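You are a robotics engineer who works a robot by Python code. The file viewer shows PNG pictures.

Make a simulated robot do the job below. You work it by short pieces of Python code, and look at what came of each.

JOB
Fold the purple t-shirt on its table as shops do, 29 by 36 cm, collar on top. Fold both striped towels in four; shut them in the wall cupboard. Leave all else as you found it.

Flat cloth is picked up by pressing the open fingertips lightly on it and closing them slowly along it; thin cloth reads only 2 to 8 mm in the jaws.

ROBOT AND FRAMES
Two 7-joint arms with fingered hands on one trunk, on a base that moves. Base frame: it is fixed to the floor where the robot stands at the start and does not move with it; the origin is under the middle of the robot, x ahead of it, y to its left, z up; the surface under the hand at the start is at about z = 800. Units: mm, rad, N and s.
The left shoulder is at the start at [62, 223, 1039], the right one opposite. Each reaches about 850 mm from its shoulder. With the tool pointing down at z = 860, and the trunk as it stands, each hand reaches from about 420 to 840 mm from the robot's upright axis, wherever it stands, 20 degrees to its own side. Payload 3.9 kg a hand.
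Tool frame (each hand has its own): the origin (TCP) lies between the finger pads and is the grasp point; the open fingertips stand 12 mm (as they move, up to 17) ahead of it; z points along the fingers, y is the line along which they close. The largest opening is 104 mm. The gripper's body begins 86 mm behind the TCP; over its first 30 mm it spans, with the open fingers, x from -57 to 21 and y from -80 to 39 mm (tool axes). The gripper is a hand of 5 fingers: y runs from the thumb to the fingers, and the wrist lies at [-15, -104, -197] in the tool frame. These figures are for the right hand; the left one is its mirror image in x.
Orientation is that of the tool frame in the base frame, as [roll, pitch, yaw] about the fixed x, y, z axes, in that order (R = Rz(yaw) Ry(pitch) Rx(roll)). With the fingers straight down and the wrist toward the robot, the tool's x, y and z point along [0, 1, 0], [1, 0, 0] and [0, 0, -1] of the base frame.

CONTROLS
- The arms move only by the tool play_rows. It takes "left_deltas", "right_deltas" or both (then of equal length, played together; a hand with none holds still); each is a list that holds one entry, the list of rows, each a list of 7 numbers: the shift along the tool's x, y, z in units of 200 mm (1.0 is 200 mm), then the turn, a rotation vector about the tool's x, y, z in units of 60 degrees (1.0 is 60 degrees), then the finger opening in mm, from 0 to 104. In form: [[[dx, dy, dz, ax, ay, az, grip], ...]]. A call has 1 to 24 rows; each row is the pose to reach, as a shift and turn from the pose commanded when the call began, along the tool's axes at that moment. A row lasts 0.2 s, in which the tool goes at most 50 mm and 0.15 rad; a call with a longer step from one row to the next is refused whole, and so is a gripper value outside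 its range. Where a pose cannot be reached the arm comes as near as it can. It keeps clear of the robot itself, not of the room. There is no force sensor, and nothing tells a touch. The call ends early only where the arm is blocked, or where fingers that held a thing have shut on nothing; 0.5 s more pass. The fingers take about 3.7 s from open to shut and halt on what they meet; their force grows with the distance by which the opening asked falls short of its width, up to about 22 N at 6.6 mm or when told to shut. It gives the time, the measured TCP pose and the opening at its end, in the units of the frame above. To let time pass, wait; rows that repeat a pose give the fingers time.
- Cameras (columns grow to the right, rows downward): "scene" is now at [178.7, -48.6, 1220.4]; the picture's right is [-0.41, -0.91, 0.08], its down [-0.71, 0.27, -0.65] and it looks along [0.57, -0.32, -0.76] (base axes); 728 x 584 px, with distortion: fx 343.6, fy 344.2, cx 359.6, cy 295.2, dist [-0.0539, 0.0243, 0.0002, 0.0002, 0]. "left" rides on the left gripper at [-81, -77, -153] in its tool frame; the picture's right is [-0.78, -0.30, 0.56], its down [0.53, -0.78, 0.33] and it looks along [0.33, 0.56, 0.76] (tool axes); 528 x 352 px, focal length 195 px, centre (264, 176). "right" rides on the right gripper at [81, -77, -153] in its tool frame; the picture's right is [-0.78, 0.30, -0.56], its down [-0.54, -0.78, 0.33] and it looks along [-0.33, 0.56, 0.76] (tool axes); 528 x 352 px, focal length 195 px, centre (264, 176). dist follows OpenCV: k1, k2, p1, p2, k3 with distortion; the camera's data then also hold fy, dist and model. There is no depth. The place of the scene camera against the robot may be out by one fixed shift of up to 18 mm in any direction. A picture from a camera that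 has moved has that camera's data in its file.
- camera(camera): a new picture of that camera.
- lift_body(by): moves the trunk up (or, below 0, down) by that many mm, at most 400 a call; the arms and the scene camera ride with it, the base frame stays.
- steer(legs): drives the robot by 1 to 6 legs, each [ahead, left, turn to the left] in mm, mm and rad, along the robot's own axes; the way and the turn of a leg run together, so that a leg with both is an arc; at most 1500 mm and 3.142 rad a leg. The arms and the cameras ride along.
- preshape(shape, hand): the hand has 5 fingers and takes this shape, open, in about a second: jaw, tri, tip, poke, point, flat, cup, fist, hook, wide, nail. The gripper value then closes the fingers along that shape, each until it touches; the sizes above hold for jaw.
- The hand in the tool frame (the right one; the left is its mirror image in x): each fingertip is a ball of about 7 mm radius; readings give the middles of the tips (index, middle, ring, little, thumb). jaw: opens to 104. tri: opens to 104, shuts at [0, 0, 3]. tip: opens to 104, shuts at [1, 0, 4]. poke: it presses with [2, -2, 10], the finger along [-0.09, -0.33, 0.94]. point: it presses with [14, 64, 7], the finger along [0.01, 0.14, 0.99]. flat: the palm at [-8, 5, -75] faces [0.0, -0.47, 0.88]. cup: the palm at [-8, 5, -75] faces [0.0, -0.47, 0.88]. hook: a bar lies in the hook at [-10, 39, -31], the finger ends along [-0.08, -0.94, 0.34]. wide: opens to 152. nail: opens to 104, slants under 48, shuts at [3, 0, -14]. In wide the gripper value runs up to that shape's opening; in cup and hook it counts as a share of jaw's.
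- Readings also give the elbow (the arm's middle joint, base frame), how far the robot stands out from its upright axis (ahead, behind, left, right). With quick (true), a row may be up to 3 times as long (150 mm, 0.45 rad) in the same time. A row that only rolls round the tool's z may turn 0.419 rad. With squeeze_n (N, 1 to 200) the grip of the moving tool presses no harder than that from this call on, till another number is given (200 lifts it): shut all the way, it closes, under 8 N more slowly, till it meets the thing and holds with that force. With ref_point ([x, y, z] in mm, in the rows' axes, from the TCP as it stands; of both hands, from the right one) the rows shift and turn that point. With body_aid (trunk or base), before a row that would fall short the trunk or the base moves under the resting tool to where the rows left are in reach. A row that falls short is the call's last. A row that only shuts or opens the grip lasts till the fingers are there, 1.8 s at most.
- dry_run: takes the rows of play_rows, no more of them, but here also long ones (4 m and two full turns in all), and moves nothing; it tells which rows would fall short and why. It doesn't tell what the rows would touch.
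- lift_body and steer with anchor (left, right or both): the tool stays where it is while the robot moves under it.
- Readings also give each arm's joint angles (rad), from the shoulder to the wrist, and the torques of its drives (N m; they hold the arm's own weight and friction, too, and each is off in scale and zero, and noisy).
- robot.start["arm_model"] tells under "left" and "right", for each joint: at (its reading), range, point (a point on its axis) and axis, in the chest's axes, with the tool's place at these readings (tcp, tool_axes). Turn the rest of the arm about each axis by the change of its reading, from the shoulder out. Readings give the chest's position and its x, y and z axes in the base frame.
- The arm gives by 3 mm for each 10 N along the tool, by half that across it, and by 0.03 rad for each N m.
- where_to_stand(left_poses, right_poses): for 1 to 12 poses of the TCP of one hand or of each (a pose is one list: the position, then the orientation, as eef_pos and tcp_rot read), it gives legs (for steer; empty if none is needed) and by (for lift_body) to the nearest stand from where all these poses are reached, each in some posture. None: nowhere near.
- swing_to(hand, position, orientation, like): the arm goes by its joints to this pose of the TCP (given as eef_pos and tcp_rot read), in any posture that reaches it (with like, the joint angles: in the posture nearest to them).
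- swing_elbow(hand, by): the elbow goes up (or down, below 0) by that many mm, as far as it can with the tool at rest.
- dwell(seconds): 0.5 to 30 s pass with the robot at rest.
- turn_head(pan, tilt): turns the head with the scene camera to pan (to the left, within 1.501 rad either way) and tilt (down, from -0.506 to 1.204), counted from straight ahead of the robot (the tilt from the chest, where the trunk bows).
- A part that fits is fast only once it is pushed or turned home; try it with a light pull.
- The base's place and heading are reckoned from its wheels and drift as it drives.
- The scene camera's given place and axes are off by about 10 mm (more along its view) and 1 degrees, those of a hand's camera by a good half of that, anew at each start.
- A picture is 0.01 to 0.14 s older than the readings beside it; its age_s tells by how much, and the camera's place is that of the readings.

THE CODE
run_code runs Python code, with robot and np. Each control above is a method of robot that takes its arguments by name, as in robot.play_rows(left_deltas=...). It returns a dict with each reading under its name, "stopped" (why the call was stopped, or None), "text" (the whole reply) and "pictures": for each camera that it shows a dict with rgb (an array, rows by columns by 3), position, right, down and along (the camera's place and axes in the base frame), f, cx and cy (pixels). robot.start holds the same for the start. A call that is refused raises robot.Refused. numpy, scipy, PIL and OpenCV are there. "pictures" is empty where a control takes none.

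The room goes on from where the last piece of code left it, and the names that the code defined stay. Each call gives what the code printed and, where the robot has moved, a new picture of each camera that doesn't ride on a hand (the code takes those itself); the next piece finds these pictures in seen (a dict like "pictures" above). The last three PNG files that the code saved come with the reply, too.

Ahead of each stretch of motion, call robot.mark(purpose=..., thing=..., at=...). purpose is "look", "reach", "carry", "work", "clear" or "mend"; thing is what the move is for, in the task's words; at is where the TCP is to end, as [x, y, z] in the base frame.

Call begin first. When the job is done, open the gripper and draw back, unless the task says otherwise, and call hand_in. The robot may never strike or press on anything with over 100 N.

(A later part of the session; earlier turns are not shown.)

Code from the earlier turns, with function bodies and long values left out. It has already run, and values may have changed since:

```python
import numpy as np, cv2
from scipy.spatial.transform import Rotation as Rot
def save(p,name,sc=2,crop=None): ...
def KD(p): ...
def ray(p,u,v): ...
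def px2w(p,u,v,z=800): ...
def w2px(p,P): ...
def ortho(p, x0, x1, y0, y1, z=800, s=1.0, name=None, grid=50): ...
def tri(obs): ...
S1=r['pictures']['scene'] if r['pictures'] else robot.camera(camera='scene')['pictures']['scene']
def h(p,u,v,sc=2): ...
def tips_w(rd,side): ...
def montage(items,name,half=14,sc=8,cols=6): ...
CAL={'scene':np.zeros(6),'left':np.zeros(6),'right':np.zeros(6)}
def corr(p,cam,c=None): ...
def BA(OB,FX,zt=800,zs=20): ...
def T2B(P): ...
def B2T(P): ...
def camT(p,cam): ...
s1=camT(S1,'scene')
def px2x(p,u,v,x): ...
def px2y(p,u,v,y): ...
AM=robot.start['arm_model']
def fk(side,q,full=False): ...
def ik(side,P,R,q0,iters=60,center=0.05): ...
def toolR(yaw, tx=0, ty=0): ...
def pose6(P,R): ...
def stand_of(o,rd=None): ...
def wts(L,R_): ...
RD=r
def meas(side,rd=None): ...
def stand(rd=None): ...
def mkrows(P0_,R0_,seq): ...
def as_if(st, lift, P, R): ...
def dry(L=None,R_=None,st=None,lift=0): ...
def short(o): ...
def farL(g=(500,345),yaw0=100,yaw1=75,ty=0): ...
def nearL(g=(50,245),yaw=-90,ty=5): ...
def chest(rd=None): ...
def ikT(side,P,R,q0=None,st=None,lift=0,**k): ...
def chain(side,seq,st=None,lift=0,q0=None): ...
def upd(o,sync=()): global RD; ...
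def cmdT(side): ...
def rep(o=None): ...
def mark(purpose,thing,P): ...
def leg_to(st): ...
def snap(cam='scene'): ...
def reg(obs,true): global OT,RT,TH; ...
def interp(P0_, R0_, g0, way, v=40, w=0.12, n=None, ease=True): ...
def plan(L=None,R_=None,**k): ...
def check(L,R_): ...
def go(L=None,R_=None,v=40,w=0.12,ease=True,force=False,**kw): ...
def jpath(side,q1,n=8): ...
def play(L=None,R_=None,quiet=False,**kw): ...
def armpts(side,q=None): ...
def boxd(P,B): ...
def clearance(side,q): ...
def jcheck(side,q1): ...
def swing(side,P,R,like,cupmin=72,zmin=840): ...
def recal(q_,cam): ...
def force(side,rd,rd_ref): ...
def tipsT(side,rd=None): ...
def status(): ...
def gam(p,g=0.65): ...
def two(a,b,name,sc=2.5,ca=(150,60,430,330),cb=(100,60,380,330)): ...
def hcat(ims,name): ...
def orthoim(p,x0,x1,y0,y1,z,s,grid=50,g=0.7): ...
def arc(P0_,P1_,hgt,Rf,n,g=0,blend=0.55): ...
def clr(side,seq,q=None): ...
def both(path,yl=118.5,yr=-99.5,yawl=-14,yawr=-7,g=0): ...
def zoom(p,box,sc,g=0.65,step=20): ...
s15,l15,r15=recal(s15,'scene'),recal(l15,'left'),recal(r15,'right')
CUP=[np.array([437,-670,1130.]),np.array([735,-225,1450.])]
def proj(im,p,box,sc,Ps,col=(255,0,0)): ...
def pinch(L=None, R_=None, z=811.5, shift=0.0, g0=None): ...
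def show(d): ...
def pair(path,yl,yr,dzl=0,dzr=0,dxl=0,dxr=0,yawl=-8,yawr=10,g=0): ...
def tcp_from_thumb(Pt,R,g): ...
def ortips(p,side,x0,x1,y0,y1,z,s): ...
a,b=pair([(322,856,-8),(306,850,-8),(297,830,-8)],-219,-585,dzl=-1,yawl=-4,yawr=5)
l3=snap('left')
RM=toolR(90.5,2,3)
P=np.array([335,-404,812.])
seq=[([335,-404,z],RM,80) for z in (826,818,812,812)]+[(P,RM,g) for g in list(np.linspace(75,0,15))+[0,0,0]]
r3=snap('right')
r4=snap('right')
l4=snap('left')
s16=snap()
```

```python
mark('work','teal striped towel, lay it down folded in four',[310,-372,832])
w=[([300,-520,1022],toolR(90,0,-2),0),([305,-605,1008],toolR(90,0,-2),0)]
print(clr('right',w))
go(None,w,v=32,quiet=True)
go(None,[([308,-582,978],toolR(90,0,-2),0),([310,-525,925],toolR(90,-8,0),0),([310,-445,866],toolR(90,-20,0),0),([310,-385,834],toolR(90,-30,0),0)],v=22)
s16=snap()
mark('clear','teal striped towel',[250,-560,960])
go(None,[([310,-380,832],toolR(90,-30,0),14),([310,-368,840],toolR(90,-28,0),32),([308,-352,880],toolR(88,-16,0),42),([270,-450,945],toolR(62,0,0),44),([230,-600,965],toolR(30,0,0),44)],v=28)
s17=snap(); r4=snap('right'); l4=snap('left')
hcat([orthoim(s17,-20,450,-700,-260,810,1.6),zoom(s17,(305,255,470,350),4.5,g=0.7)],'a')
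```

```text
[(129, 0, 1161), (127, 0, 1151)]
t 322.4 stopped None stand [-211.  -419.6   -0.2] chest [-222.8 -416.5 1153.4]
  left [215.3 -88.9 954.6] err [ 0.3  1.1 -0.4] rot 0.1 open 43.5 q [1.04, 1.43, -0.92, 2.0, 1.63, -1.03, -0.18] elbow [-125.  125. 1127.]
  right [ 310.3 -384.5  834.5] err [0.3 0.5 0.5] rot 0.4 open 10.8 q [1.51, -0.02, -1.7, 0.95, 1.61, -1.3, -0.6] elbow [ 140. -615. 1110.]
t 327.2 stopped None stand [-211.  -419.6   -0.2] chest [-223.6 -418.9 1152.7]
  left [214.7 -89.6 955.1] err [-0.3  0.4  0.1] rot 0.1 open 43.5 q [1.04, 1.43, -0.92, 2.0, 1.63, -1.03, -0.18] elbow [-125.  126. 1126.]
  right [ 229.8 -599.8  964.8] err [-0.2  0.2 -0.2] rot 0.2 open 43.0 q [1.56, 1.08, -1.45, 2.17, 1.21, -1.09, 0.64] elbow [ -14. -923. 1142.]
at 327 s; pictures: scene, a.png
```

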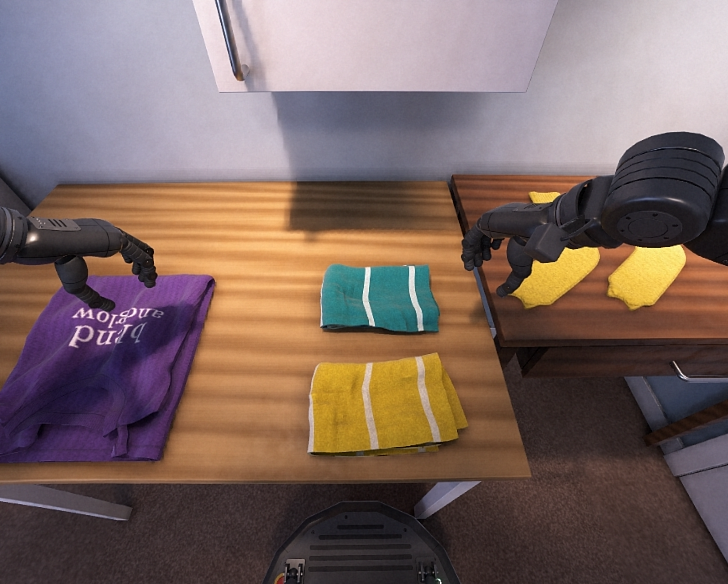

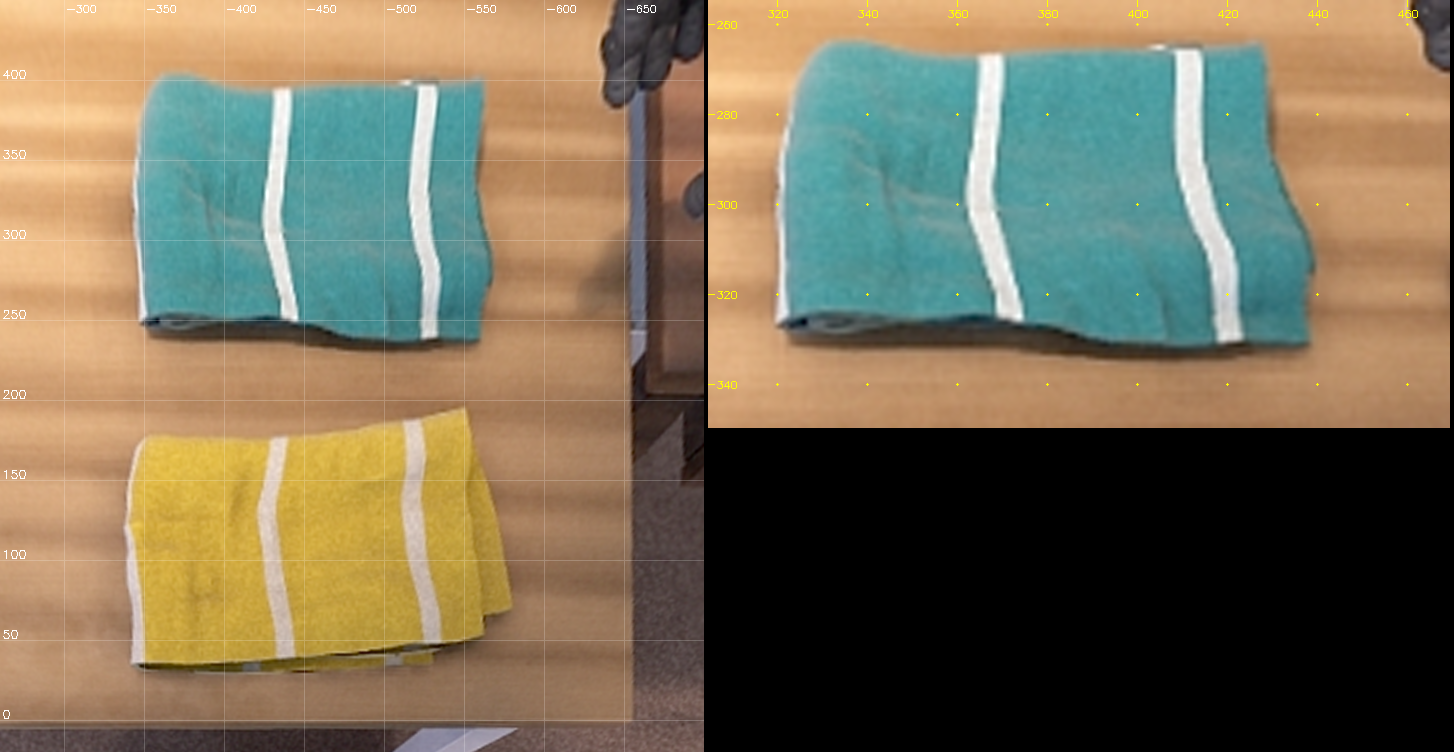

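```python
save(np.hstack([gam(l4,0.8),gam(r4,0.8)]),'a',sc=1.5)
hcat([zoom(s17,(190,0,290,100),6,g=1.2),zoom(s15,(220,0,300,75),8,g=1.2)],'b')
print(stand())
```

```text
[-211.  -419.6   -0.2]
at 327 s; pictures: a.png, b.png
```

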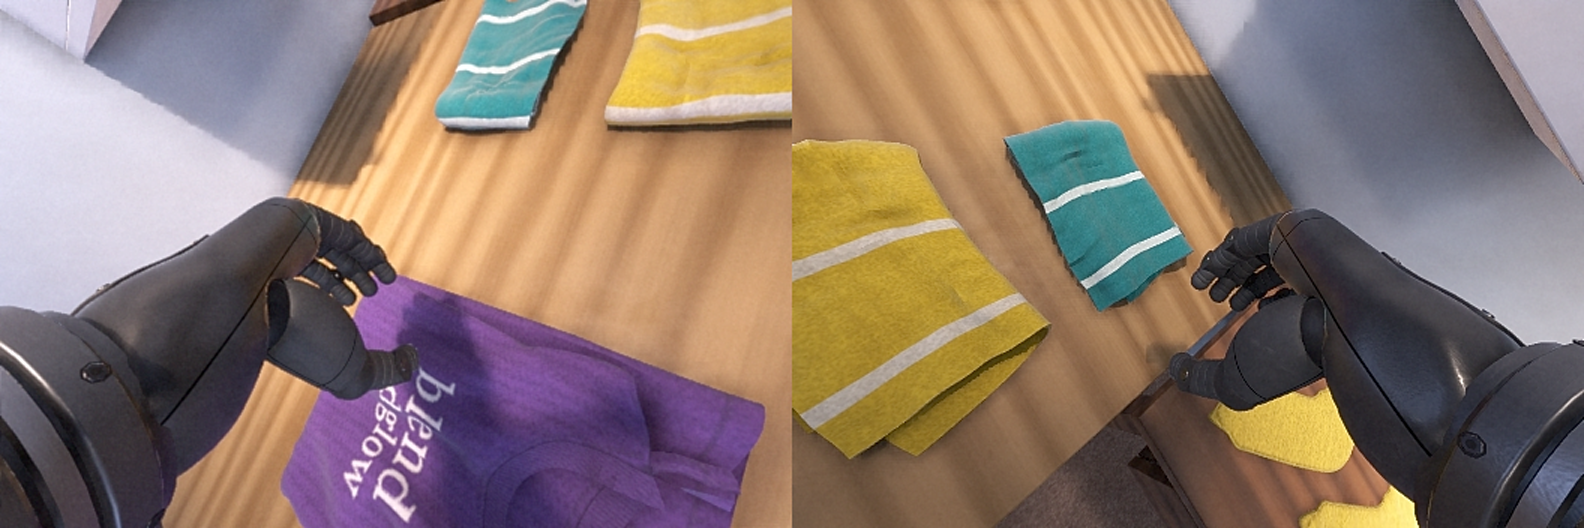

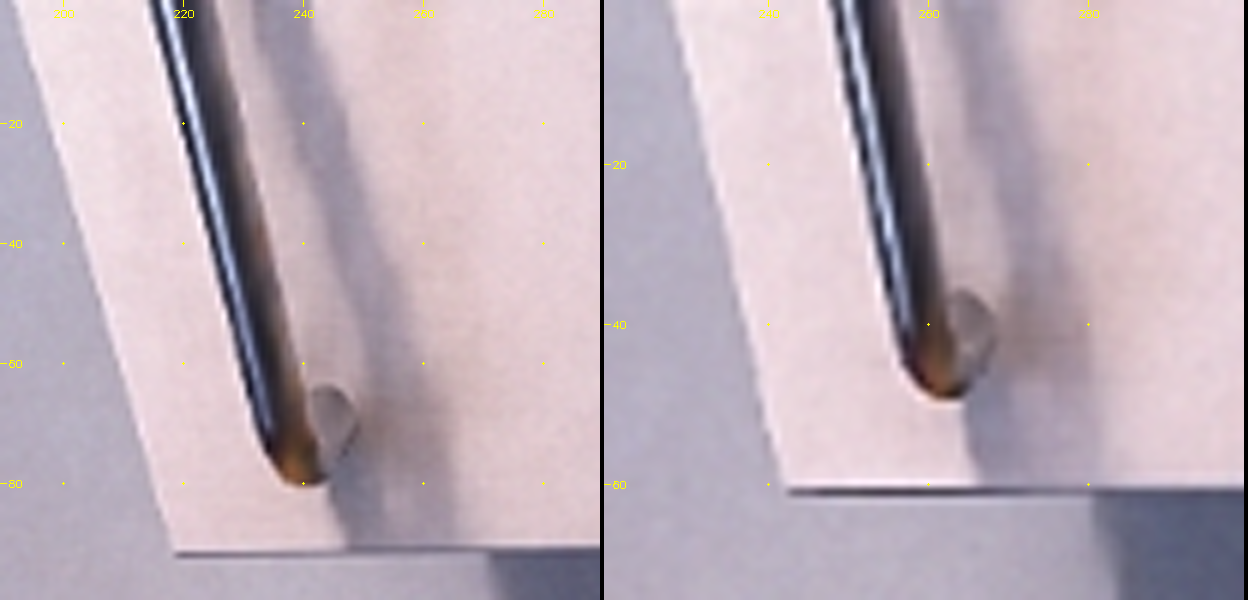

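```python
s18=snap('scene')
save(s18['rgb'] if isinstance(s18,dict) else s18,'a',sc=1.5)
rep()
print(stand())
import inspect
```

```text
t 327.2 stopped None stand [-211.  -419.6   -0.2] chest [-223.6 -418.9 1152.7]
  left [214.7 -89.6 955.1] err [-0.3  0.4  0.1] rot 0.1 open 43.5 q [1.04, 1.43, -0.92, 2.0, 1.63, -1.03, -0.18] elbow [-125.  126. 1126.]
  right [ 229.8 -599.8  964.8] err [-0.2  0.2 -0.2] rot 0.2 open 43.0 q [1.56, 1.08, -1.45, 2.17, 1.21, -1.09, 0.64] elbow [ -14. -923. 1142.]
[-211.  -419.6   -0.2]
at 327 s; pictures: a.png
```

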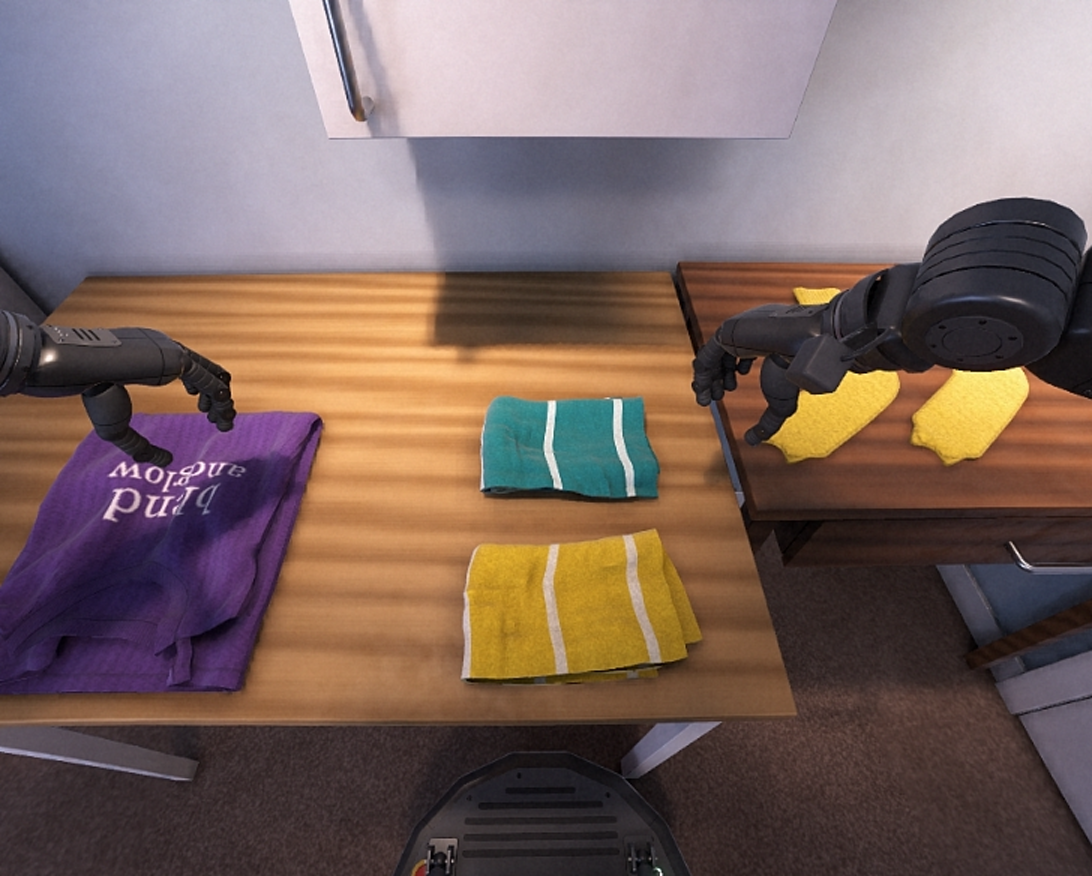

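```python
pics={k:v for k,v in globals().items() if isinstance(v,dict) and 'rgb' in v}
for k,v in pics.items():
    try:
        print(k, v['rgb'].shape, np.round(v['position']), np.round(v['along'],2), np.round(w2px(v,[405,-262,1220])), 'raw' in v)
    except Exception as e: print(k,'err',e)
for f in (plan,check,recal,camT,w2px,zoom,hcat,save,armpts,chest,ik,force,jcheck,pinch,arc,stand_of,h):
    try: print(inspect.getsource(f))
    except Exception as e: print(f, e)
print(CUP)
```

```text
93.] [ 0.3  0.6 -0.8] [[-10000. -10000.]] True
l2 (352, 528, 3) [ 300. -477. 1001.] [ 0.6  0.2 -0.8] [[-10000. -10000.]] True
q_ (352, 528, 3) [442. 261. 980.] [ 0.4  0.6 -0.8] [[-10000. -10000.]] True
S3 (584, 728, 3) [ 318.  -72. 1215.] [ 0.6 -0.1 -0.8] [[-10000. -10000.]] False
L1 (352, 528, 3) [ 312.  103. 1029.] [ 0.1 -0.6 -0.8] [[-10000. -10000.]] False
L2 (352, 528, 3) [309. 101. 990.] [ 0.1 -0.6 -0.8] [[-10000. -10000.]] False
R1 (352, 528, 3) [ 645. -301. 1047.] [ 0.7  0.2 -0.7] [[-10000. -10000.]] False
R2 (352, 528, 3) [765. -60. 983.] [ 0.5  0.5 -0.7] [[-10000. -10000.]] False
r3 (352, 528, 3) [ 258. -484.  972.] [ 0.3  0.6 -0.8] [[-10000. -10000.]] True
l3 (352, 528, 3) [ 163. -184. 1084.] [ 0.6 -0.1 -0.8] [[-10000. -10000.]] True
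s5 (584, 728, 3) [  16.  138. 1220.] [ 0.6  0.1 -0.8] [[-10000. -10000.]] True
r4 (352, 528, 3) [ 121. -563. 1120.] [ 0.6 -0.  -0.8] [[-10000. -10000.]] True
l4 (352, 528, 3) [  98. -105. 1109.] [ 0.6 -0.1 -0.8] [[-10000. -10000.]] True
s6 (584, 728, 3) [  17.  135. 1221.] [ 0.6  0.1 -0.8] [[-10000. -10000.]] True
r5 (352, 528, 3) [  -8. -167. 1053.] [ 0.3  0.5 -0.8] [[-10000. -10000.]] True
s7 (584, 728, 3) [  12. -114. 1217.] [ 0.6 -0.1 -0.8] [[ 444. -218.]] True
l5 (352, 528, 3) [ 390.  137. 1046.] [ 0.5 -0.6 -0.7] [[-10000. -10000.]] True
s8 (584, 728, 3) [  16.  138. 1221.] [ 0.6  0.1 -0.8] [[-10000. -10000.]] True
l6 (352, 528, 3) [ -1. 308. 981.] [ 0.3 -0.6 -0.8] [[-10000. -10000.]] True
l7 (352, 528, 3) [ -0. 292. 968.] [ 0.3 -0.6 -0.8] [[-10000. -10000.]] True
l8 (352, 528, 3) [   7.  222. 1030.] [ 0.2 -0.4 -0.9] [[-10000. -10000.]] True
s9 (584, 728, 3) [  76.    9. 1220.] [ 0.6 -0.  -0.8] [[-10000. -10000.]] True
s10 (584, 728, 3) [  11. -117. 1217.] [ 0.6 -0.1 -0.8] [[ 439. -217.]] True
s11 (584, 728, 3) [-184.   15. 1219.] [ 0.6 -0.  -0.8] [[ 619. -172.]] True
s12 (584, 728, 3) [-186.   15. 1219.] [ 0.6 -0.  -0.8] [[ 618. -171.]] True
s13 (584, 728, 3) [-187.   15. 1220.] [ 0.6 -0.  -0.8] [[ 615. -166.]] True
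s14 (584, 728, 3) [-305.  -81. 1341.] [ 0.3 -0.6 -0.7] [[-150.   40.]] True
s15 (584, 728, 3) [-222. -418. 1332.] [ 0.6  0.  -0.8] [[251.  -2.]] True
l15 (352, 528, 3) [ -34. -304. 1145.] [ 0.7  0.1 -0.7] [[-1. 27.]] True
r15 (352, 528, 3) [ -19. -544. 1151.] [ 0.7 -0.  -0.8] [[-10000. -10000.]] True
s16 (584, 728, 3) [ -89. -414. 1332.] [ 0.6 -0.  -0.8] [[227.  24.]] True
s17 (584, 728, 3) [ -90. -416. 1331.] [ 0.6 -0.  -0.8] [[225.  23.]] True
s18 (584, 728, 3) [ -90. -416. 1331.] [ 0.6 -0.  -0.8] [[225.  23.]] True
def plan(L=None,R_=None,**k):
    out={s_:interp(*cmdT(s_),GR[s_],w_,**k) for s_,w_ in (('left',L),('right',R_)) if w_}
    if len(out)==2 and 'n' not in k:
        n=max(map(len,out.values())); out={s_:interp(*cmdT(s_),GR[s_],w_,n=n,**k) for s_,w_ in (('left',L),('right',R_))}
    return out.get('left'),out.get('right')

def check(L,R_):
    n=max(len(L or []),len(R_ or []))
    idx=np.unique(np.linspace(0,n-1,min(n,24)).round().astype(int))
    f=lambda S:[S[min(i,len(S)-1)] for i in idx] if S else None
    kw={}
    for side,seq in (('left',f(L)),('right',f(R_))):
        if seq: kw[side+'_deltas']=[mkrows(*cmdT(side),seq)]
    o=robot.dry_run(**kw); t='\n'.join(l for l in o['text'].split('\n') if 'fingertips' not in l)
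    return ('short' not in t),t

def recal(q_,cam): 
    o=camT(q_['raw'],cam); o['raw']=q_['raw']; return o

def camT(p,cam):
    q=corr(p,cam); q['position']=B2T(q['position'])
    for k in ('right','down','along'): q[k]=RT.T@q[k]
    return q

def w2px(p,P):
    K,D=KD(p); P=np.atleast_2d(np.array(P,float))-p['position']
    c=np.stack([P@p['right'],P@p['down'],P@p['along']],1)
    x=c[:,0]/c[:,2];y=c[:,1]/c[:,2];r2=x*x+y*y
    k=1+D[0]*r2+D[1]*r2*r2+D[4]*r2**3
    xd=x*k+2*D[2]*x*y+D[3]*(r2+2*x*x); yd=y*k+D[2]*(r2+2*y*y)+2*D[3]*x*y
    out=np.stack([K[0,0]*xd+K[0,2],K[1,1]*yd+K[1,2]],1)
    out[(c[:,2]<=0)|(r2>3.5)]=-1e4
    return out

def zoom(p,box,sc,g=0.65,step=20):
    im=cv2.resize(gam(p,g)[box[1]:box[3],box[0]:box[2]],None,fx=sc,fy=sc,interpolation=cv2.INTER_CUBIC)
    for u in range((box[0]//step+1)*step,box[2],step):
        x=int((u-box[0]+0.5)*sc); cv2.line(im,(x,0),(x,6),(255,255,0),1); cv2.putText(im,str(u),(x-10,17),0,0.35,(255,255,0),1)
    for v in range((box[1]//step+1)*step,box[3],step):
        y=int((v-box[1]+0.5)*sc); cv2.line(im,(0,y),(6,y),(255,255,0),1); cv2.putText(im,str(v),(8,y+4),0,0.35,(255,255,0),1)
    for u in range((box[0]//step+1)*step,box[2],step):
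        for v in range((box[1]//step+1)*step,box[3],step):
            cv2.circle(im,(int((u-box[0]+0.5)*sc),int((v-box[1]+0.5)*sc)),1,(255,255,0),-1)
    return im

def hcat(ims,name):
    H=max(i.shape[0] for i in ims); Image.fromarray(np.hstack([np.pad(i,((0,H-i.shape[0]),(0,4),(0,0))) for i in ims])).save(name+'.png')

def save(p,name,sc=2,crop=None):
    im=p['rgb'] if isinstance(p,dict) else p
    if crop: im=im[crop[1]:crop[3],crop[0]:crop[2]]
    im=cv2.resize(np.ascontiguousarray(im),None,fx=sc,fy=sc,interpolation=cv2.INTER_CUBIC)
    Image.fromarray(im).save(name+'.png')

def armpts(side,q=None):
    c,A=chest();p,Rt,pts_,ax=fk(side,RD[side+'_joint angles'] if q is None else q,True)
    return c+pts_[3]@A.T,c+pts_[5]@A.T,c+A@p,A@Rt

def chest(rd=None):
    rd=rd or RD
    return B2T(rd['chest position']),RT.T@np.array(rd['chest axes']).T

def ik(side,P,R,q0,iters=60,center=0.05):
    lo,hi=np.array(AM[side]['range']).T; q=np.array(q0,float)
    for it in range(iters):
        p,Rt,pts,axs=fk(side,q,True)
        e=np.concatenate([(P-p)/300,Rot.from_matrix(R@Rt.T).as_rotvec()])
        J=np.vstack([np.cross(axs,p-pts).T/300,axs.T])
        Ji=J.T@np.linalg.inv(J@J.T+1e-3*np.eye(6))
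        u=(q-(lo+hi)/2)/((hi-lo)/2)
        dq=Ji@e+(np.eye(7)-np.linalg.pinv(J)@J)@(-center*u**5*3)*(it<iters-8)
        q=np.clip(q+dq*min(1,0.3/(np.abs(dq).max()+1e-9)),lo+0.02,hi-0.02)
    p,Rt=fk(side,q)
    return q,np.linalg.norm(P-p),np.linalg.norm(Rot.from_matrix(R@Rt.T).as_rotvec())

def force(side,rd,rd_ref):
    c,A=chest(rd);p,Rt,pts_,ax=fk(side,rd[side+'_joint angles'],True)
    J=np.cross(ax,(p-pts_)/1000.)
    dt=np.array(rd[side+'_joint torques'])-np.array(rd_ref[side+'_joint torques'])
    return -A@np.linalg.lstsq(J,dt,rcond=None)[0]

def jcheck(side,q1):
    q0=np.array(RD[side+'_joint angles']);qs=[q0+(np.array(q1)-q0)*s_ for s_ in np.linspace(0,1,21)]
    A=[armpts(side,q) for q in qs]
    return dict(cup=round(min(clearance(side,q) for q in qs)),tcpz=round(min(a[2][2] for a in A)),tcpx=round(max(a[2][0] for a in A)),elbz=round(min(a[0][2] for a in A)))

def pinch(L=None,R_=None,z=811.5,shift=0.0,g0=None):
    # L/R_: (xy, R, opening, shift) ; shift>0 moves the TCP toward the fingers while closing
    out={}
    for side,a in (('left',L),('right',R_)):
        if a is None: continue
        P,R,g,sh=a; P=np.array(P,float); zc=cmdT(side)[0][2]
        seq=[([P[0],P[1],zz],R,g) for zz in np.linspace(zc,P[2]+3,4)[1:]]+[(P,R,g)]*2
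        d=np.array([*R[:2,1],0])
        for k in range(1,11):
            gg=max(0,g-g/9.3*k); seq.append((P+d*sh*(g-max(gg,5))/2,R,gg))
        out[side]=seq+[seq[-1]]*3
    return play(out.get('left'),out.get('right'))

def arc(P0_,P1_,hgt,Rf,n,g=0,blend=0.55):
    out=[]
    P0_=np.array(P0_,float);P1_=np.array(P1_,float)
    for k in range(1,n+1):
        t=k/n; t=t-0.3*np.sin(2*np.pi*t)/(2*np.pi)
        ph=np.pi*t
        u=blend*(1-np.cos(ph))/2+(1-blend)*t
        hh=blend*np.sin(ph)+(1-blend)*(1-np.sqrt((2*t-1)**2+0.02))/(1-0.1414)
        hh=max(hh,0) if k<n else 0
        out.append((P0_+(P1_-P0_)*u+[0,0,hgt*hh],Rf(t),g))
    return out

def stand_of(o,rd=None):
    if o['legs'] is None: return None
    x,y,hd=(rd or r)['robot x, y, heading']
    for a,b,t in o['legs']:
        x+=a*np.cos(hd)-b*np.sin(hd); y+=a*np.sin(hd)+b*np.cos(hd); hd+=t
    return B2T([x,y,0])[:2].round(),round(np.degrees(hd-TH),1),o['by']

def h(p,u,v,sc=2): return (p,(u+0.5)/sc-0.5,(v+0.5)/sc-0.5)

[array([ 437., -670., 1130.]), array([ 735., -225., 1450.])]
at 327 s; pictures: none, as the robot has not moved
```

```python
for k,v in pics.items():
    H_,W_=v['rgb'].shape[:2]
    uv=w2px(v,[[405,-262,1165],[405,-262,1290]])
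    vis=[(0<a<W_ and 0<b<H_) for a,b in uv]
    if any(vis): print(k, v['rgb'].shape, np.round(v['position']), np.round(v['along'],2), np.round(uv).tolist(), 'raw' in v)
l5_=snap('left'); r5_=snap('right')
hcat([cv2.resize(gam(l5_,0.8),None,fx=1.5,fy=1.5),cv2.resize(gam(r5_,0.8),None,fx=1.5,fy=1.5)],'b')
hcat([zoom(s18,(190,0,300,110),7),zoom(s15,(210,0,320,110),7)],'a')
```

```text
S1 (584, 728, 3) [ 162. -104. 1278.] [ 0.5 -0.8 -0.3] [[218.0, 290.0], [220.0, 129.0]] False
S0 (584, 728, 3) [ 179.  -49. 1220.] [ 0.6 -0.3 -0.8] [[495.0, 37.0], [-10000.0, -10000.0]] False
s1 (584, 728, 3) [-132.   59. 1279.] [ 0.7 -0.6 -0.3] [[299.0, 226.0], [306.0, 153.0]] False
r0 (352, 528, 3) [ 124. -125. 1168.] [ 0.6 -0.2 -0.8] [[488.0, 102.0], [-10000.0, -10000.0]] False
s15 (584, 728, 3) [-222. -418. 1332.] [ 0.6  0.  -0.8] [[260.0, 44.0], [237.0, -75.0]] True
l15 (352, 528, 3) [ -34. -304. 1145.] [ 0.7  0.1 -0.7] [[59.0, 62.0], [-10000.0, -10000.0]] True
s16 (584, 728, 3) [ -89. -414. 1332.] [ 0.6 -0.  -0.8] [[239.0, 76.0], [205.0, -63.0]] True
s17 (584, 728, 3) [ -90. -416. 1331.] [ 0.6 -0.  -0.8] [[238.0, 75.0], [203.0, -64.0]] True
s18 (584, 728, 3) [ -90. -416. 1331.] [ 0.6 -0.  -0.8] [[238.0, 75.0], [203.0, -64.0]] True
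at 327 s; pictures: b.png, a.png
```

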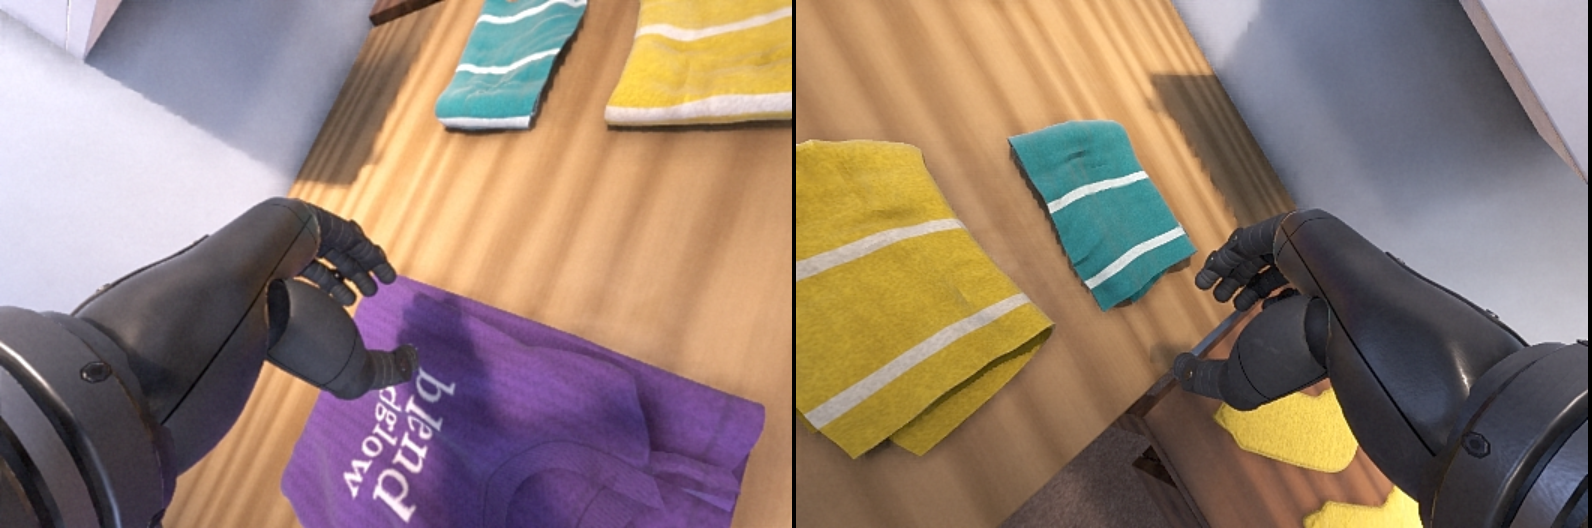

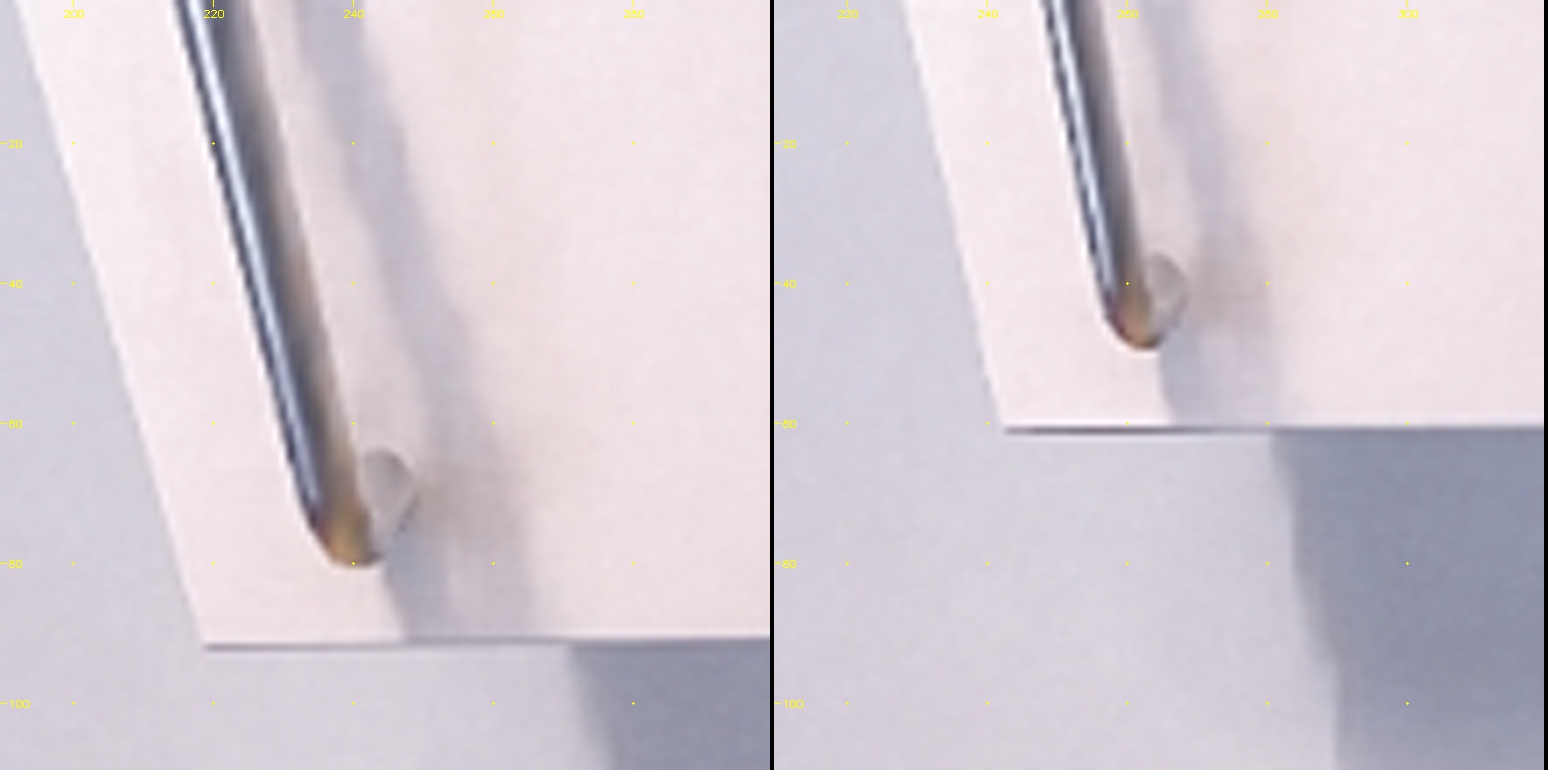

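```python
save(gam(S1,0.8),'a',sc=1.6); save(gam(s1,0.8),'b',sc=1.6)
hcat([zoom(S1,(170,90,290,340),4),zoom(s1,(260,120,350,260),7)],'c')
print(S1.keys())
```

```text
dict_keys(['position', 'right', 'down', 'along', 'f', 'cx', 'cy', 'fy', 'dist', 'model', 'age_s', 'rgb'])
at 327 s; pictures: a.png, b.png, c.png
```

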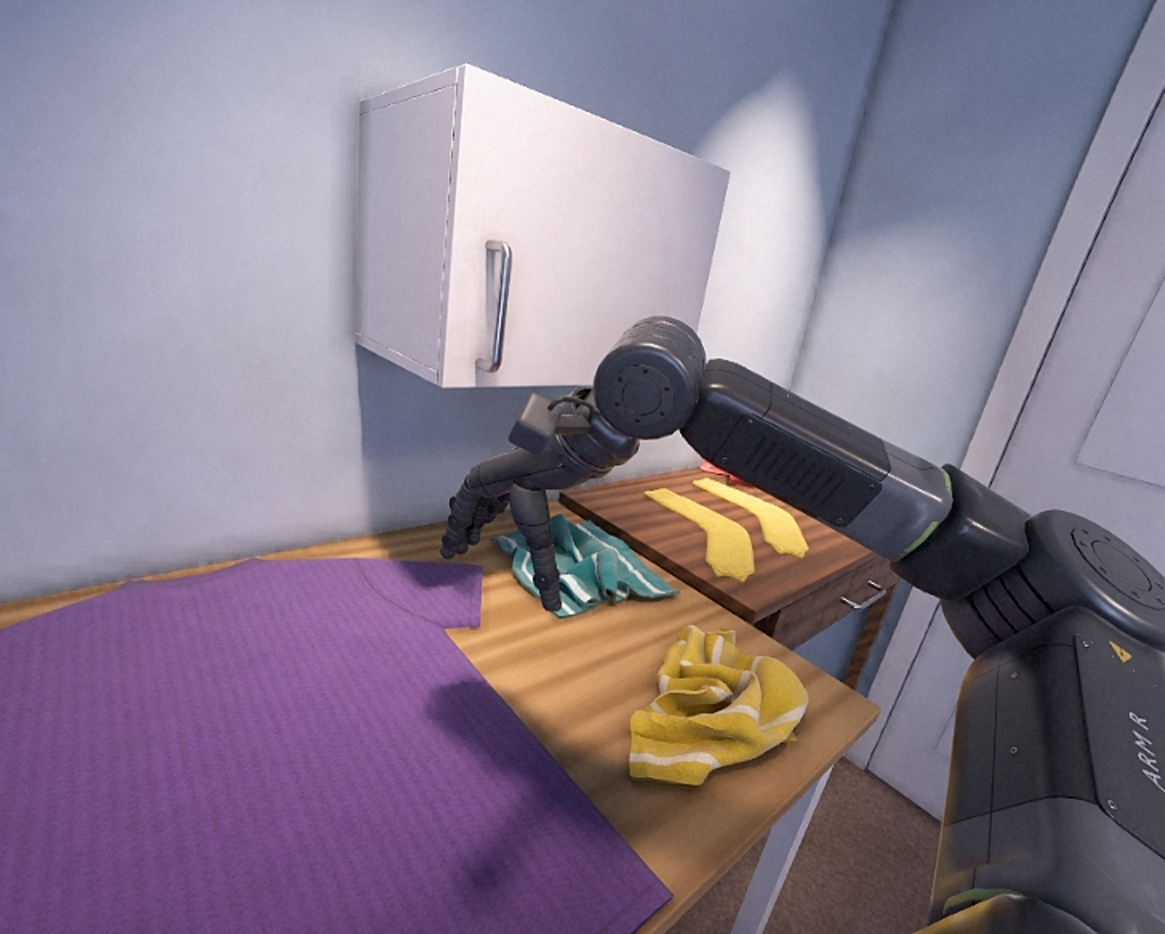

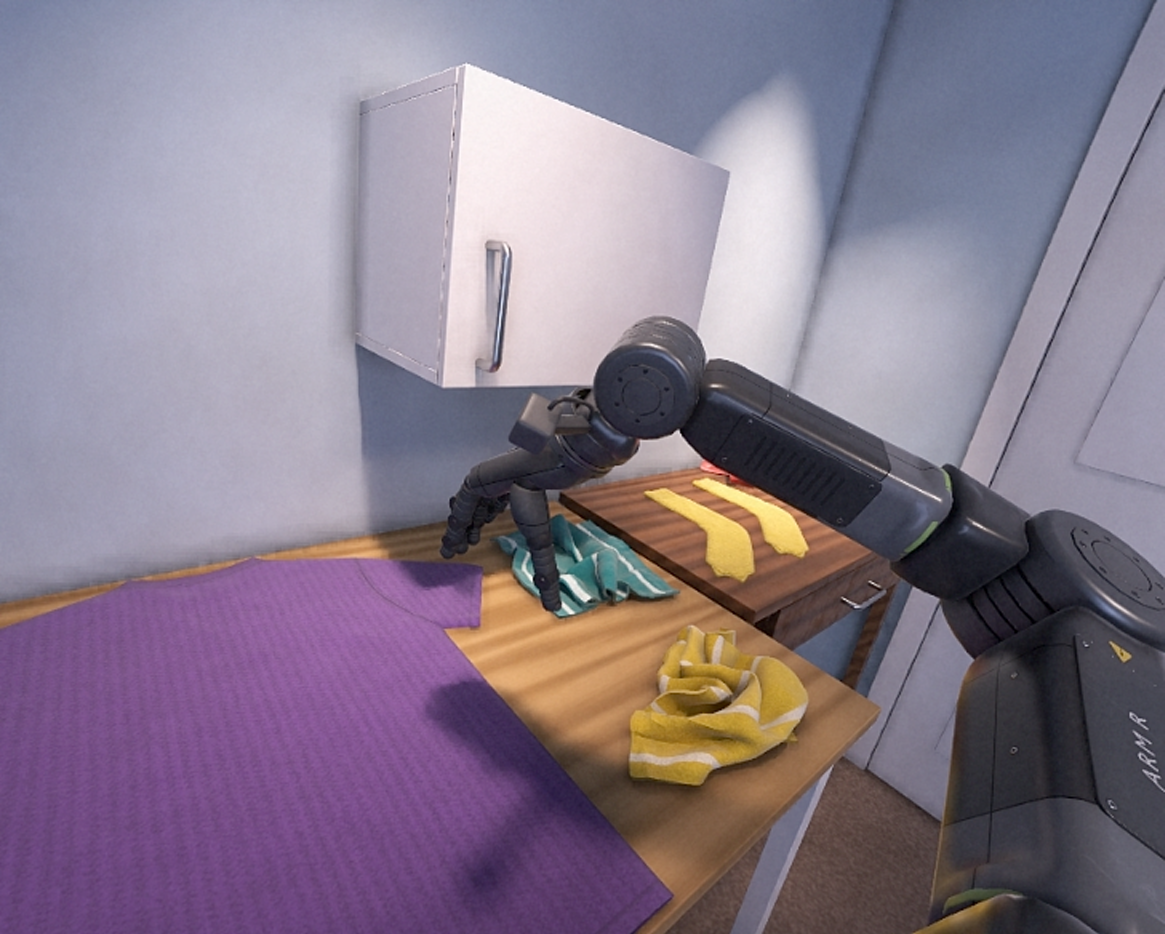

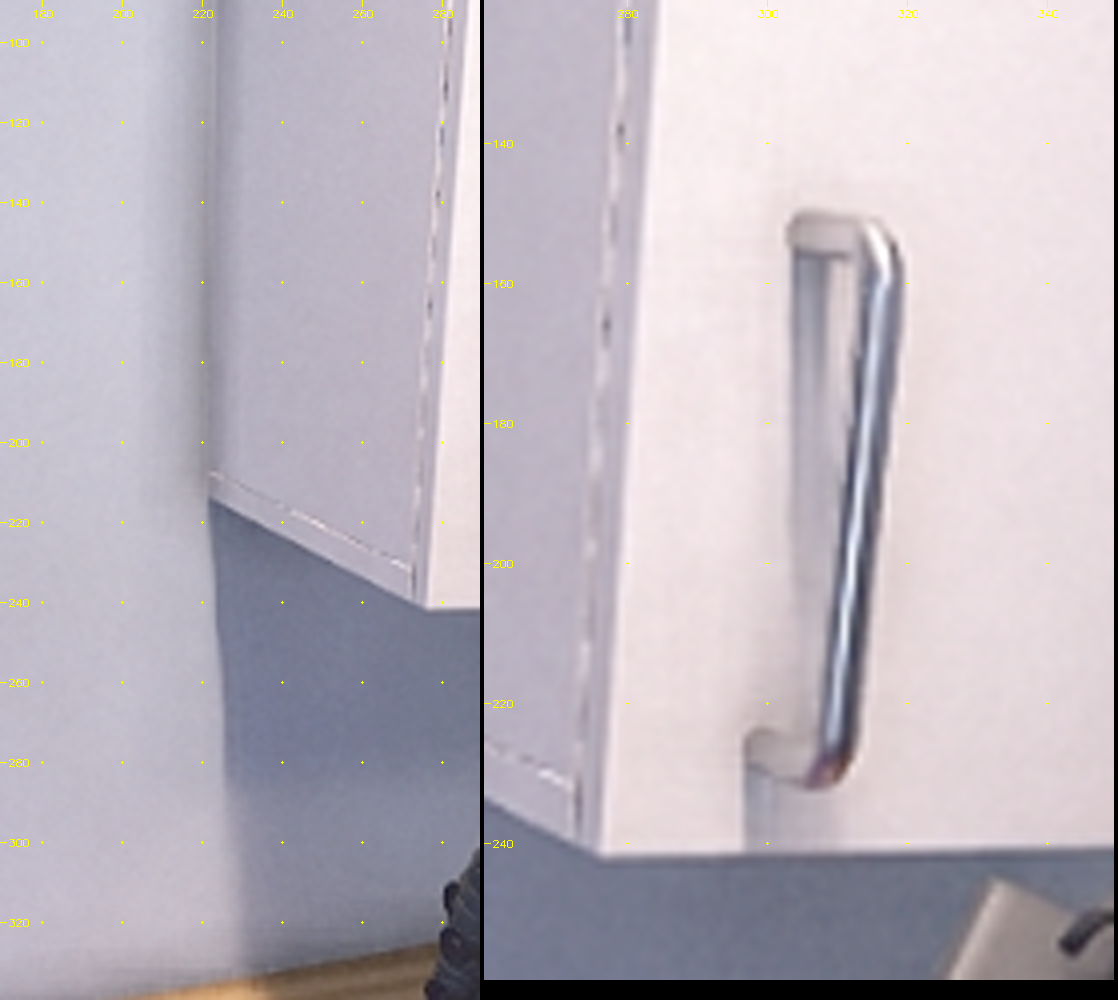

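```python
print(CAL)
# recover the transform used for s1
A1=np.stack([S1['right'],S1['down'],S1['along']],1);B1=np.stack([s1['right'],s1['down'],s1['along']],1)
D=B1@np.linalg.inv(A1); print(np.round(D,4), np.degrees(Rot.from_matrix(D).as_rotvec()))
print('table corner s1',px2w(s1,548.5,442.3,800),' s18',px2w(s18,530,476,800))
c1=corr(S1,'scene'); 
print(c1['position']-np.array(S1['position']))
for nm,o in dict(LL=[(s1,276.3,241.7),(s18,218.5,92),(s15,242.3,61)],foot=[(s1,299,227),(s18,244.5,68.5),(s15,265,40.7)],bend=[(s1,308.5,229),(s18,239,76),(s15,261.5,45.5)]).items():
    print(nm,tri(o),tri(o[:2]),tri(o[1:]))
hcat([zoom(s18,(490,50,570,130),6),zoom(s18,(500,440,560,500),6),zoom(s1,(520,410,580,470),6)],'a')
```

```text
{'scene': array([-2.6, -4.1,  0.7,  0. ,  0. ,  0. ]), 'left': array([ 5.5, -1. , -5.4,  0. ,  0. ,  0. ]), 'right': array([-2.6, -4.4, -2. , -0. , -0. ,  0. ])}
[[ 1.  -0.3 -0. ]
 [ 0.3  1.  -0. ]
 [ 0.   0.   1. ]] [ 0.1 -0.2 14.5]
table corner s1 [  -0.8 -664.3  800. ]  s18 [   1.3 -657.7  800. ]
[3.7 0.1 3.1]
LL (array([ 418.5, -225.2, 1137.3]), [2.830033657920333, 2.4645421517872705, 0.6835150005080123]) (array([ 419. , -225.6, 1137. ]), [2.618767637047606, 2.6187676370475033]) (array([ 441.6, -217.4, 1131. ]), [0.3991852895692206, 0.3991852895689697])
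foot (array([ 418.1, -268.6, 1165. ]), [3.7593661096043913, 3.2585344943894614, 0.8570075645506583]) (array([ 418.8, -269.1, 1164.5]), [3.4772955347155827, 3.477295534715707]) (array([ 454.6, -259. , 1156.3]), [0.5246742408917463, 0.5246742408917148])
bend (array([ 386. , -269.2, 1167.6]), [2.9599714824833807, 2.7220045217604785, 0.40705259325452053]) (array([ 386.3, -269.5, 1167.4]), [2.8320033756456033, 2.8320033756454563]) (array([ 411.1, -262.2, 1161.5]), [0.692581390633289, 0.69258139063328])
at 327 s; pictures: a.png
```

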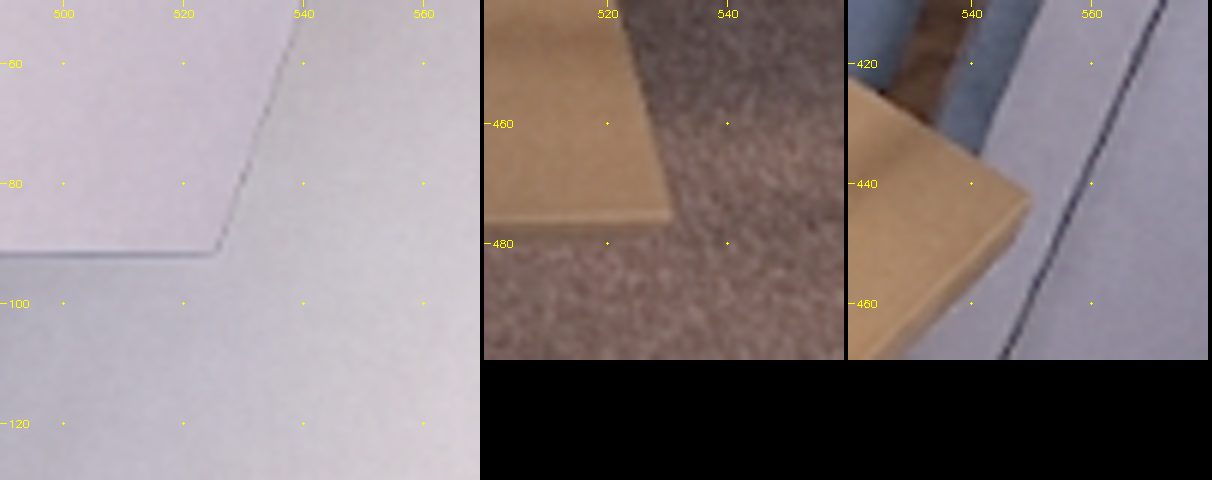

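```python
print(np.round(AM['right']['range'],2)); print(np.round(AM['right']['point'])); print(np.round(AM['right']['axis'],2))
o=dry(None,[(np.array([230,-560,1000.]),toolR(30),44)]); print(o.keys()); print(o['text'])
print(RD['text'])
print(chest())
```

```text
[[-1.1  3. ]
 [-0.4  2.6]
 [-2.6  2.6]
 [ 0.   2.5]
 [-2.9  2.9]
 [-2.   2. ]
 [-3.   3. ]]
[[  39. -152.    1.]
 [  39. -221.    1.]
 [  30. -317.   22.]
 [  26. -539.   83.]
 [ 108. -520.  134.]
 [ 275. -441.  226.]
 [ 315. -441.  188.]]
[[-0.  -1.   0. ]
 [-0.9 -0.  -0.4]
 [-0.1 -1.   0.2]
 [-0.6  0.2  0.8]
 [ 0.8  0.4  0.5]
 [ 0.3 -0.9  0.3]
 [ 0.7 -0.  -0.7]]
dict_keys(['stopped', 'text', 'every row is in reach', 'right fingertips at the last pose, as now bent (base frame)', 'pictures'])
every row is in reach
right fingertips at the last pose, as now bent (base frame): [[379.0, -783.0, 996.0], [383.0, -799.0, 996.0], [387.0, -814.0, 999.0], [393.0, -829.0, 1012.0], [323.0, -804.0, 997.0]]
time: 327.2
left_eef_pos: [456.9, -336.7, 955.1]
left_tcp_rot: [-3.14, -0.002, 0.616]
left_opening: 43.5
left_shape: jaw
left_fingertips: [[-6.0, 29.2, 4.5], [10.7, 28.8, 3.7], [28.7, 28.8, 1.7], [43.1, 31.2, -11.9], [-0.2, -28.6, 3.4]]
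left_joint angles: [1.042, 1.428, -0.923, 1.995, 1.634, -1.028, -0.183]
left_joint torques: [9.28, 5.57, 6.91, 0.2, 0.1, 0.86, 0.04]
left_elbow: [183.0, -42.0, 1126.0]
right_eef_pos: [341.7, -834.0, 964.8]
right_tcp_rot: [3.138, -0.002, 1.838]
right_opening: 43.0
right_shape: jaw
right_fingertips: [[6.4, 28.8, 4.9], [-11.2, 29.0, 3.7], [-26.9, 28.6, 0.7], [-42.9, 31.1, -12.0], [-0.3, -29.8, 3.1]]
right_joint angles: [1.559, 1.084, -1.449, 2.166, 1.211, -1.094, 0.635]
right_joint torques: [11.02, 0.75, 6.31, 0.08, -0.49, 0.57, 0.17]
right_elbow: [24.0, -1085.0, 1142.0]
right joints allow a turn about the tool's z of: [2.269, -3.491]
trunk travel left (down, up): [-268.0, 123.0]
robot x, y, heading: [-38.8, -547.6, -0.261]
stands out: [510.0, 380.0, 620.0, 570.0]
chest position: [-50.8, -543.7, 1152.7]
chest axes: [[0.9653, -0.2547, -0.0571], [0.2551, 0.9669, -0.0006], [0.0553, -0.014, 0.9984]]
head pan, tilt: [0.0, 0.85]
(array([-223.6, -418.9, 1152.7]), array([[ 1. ,  0. ,  0.1],
       [-0. ,  1. ,  0. ],
       [-0.1, -0. ,  1. ]]))
at 327 s; pictures: scene
```

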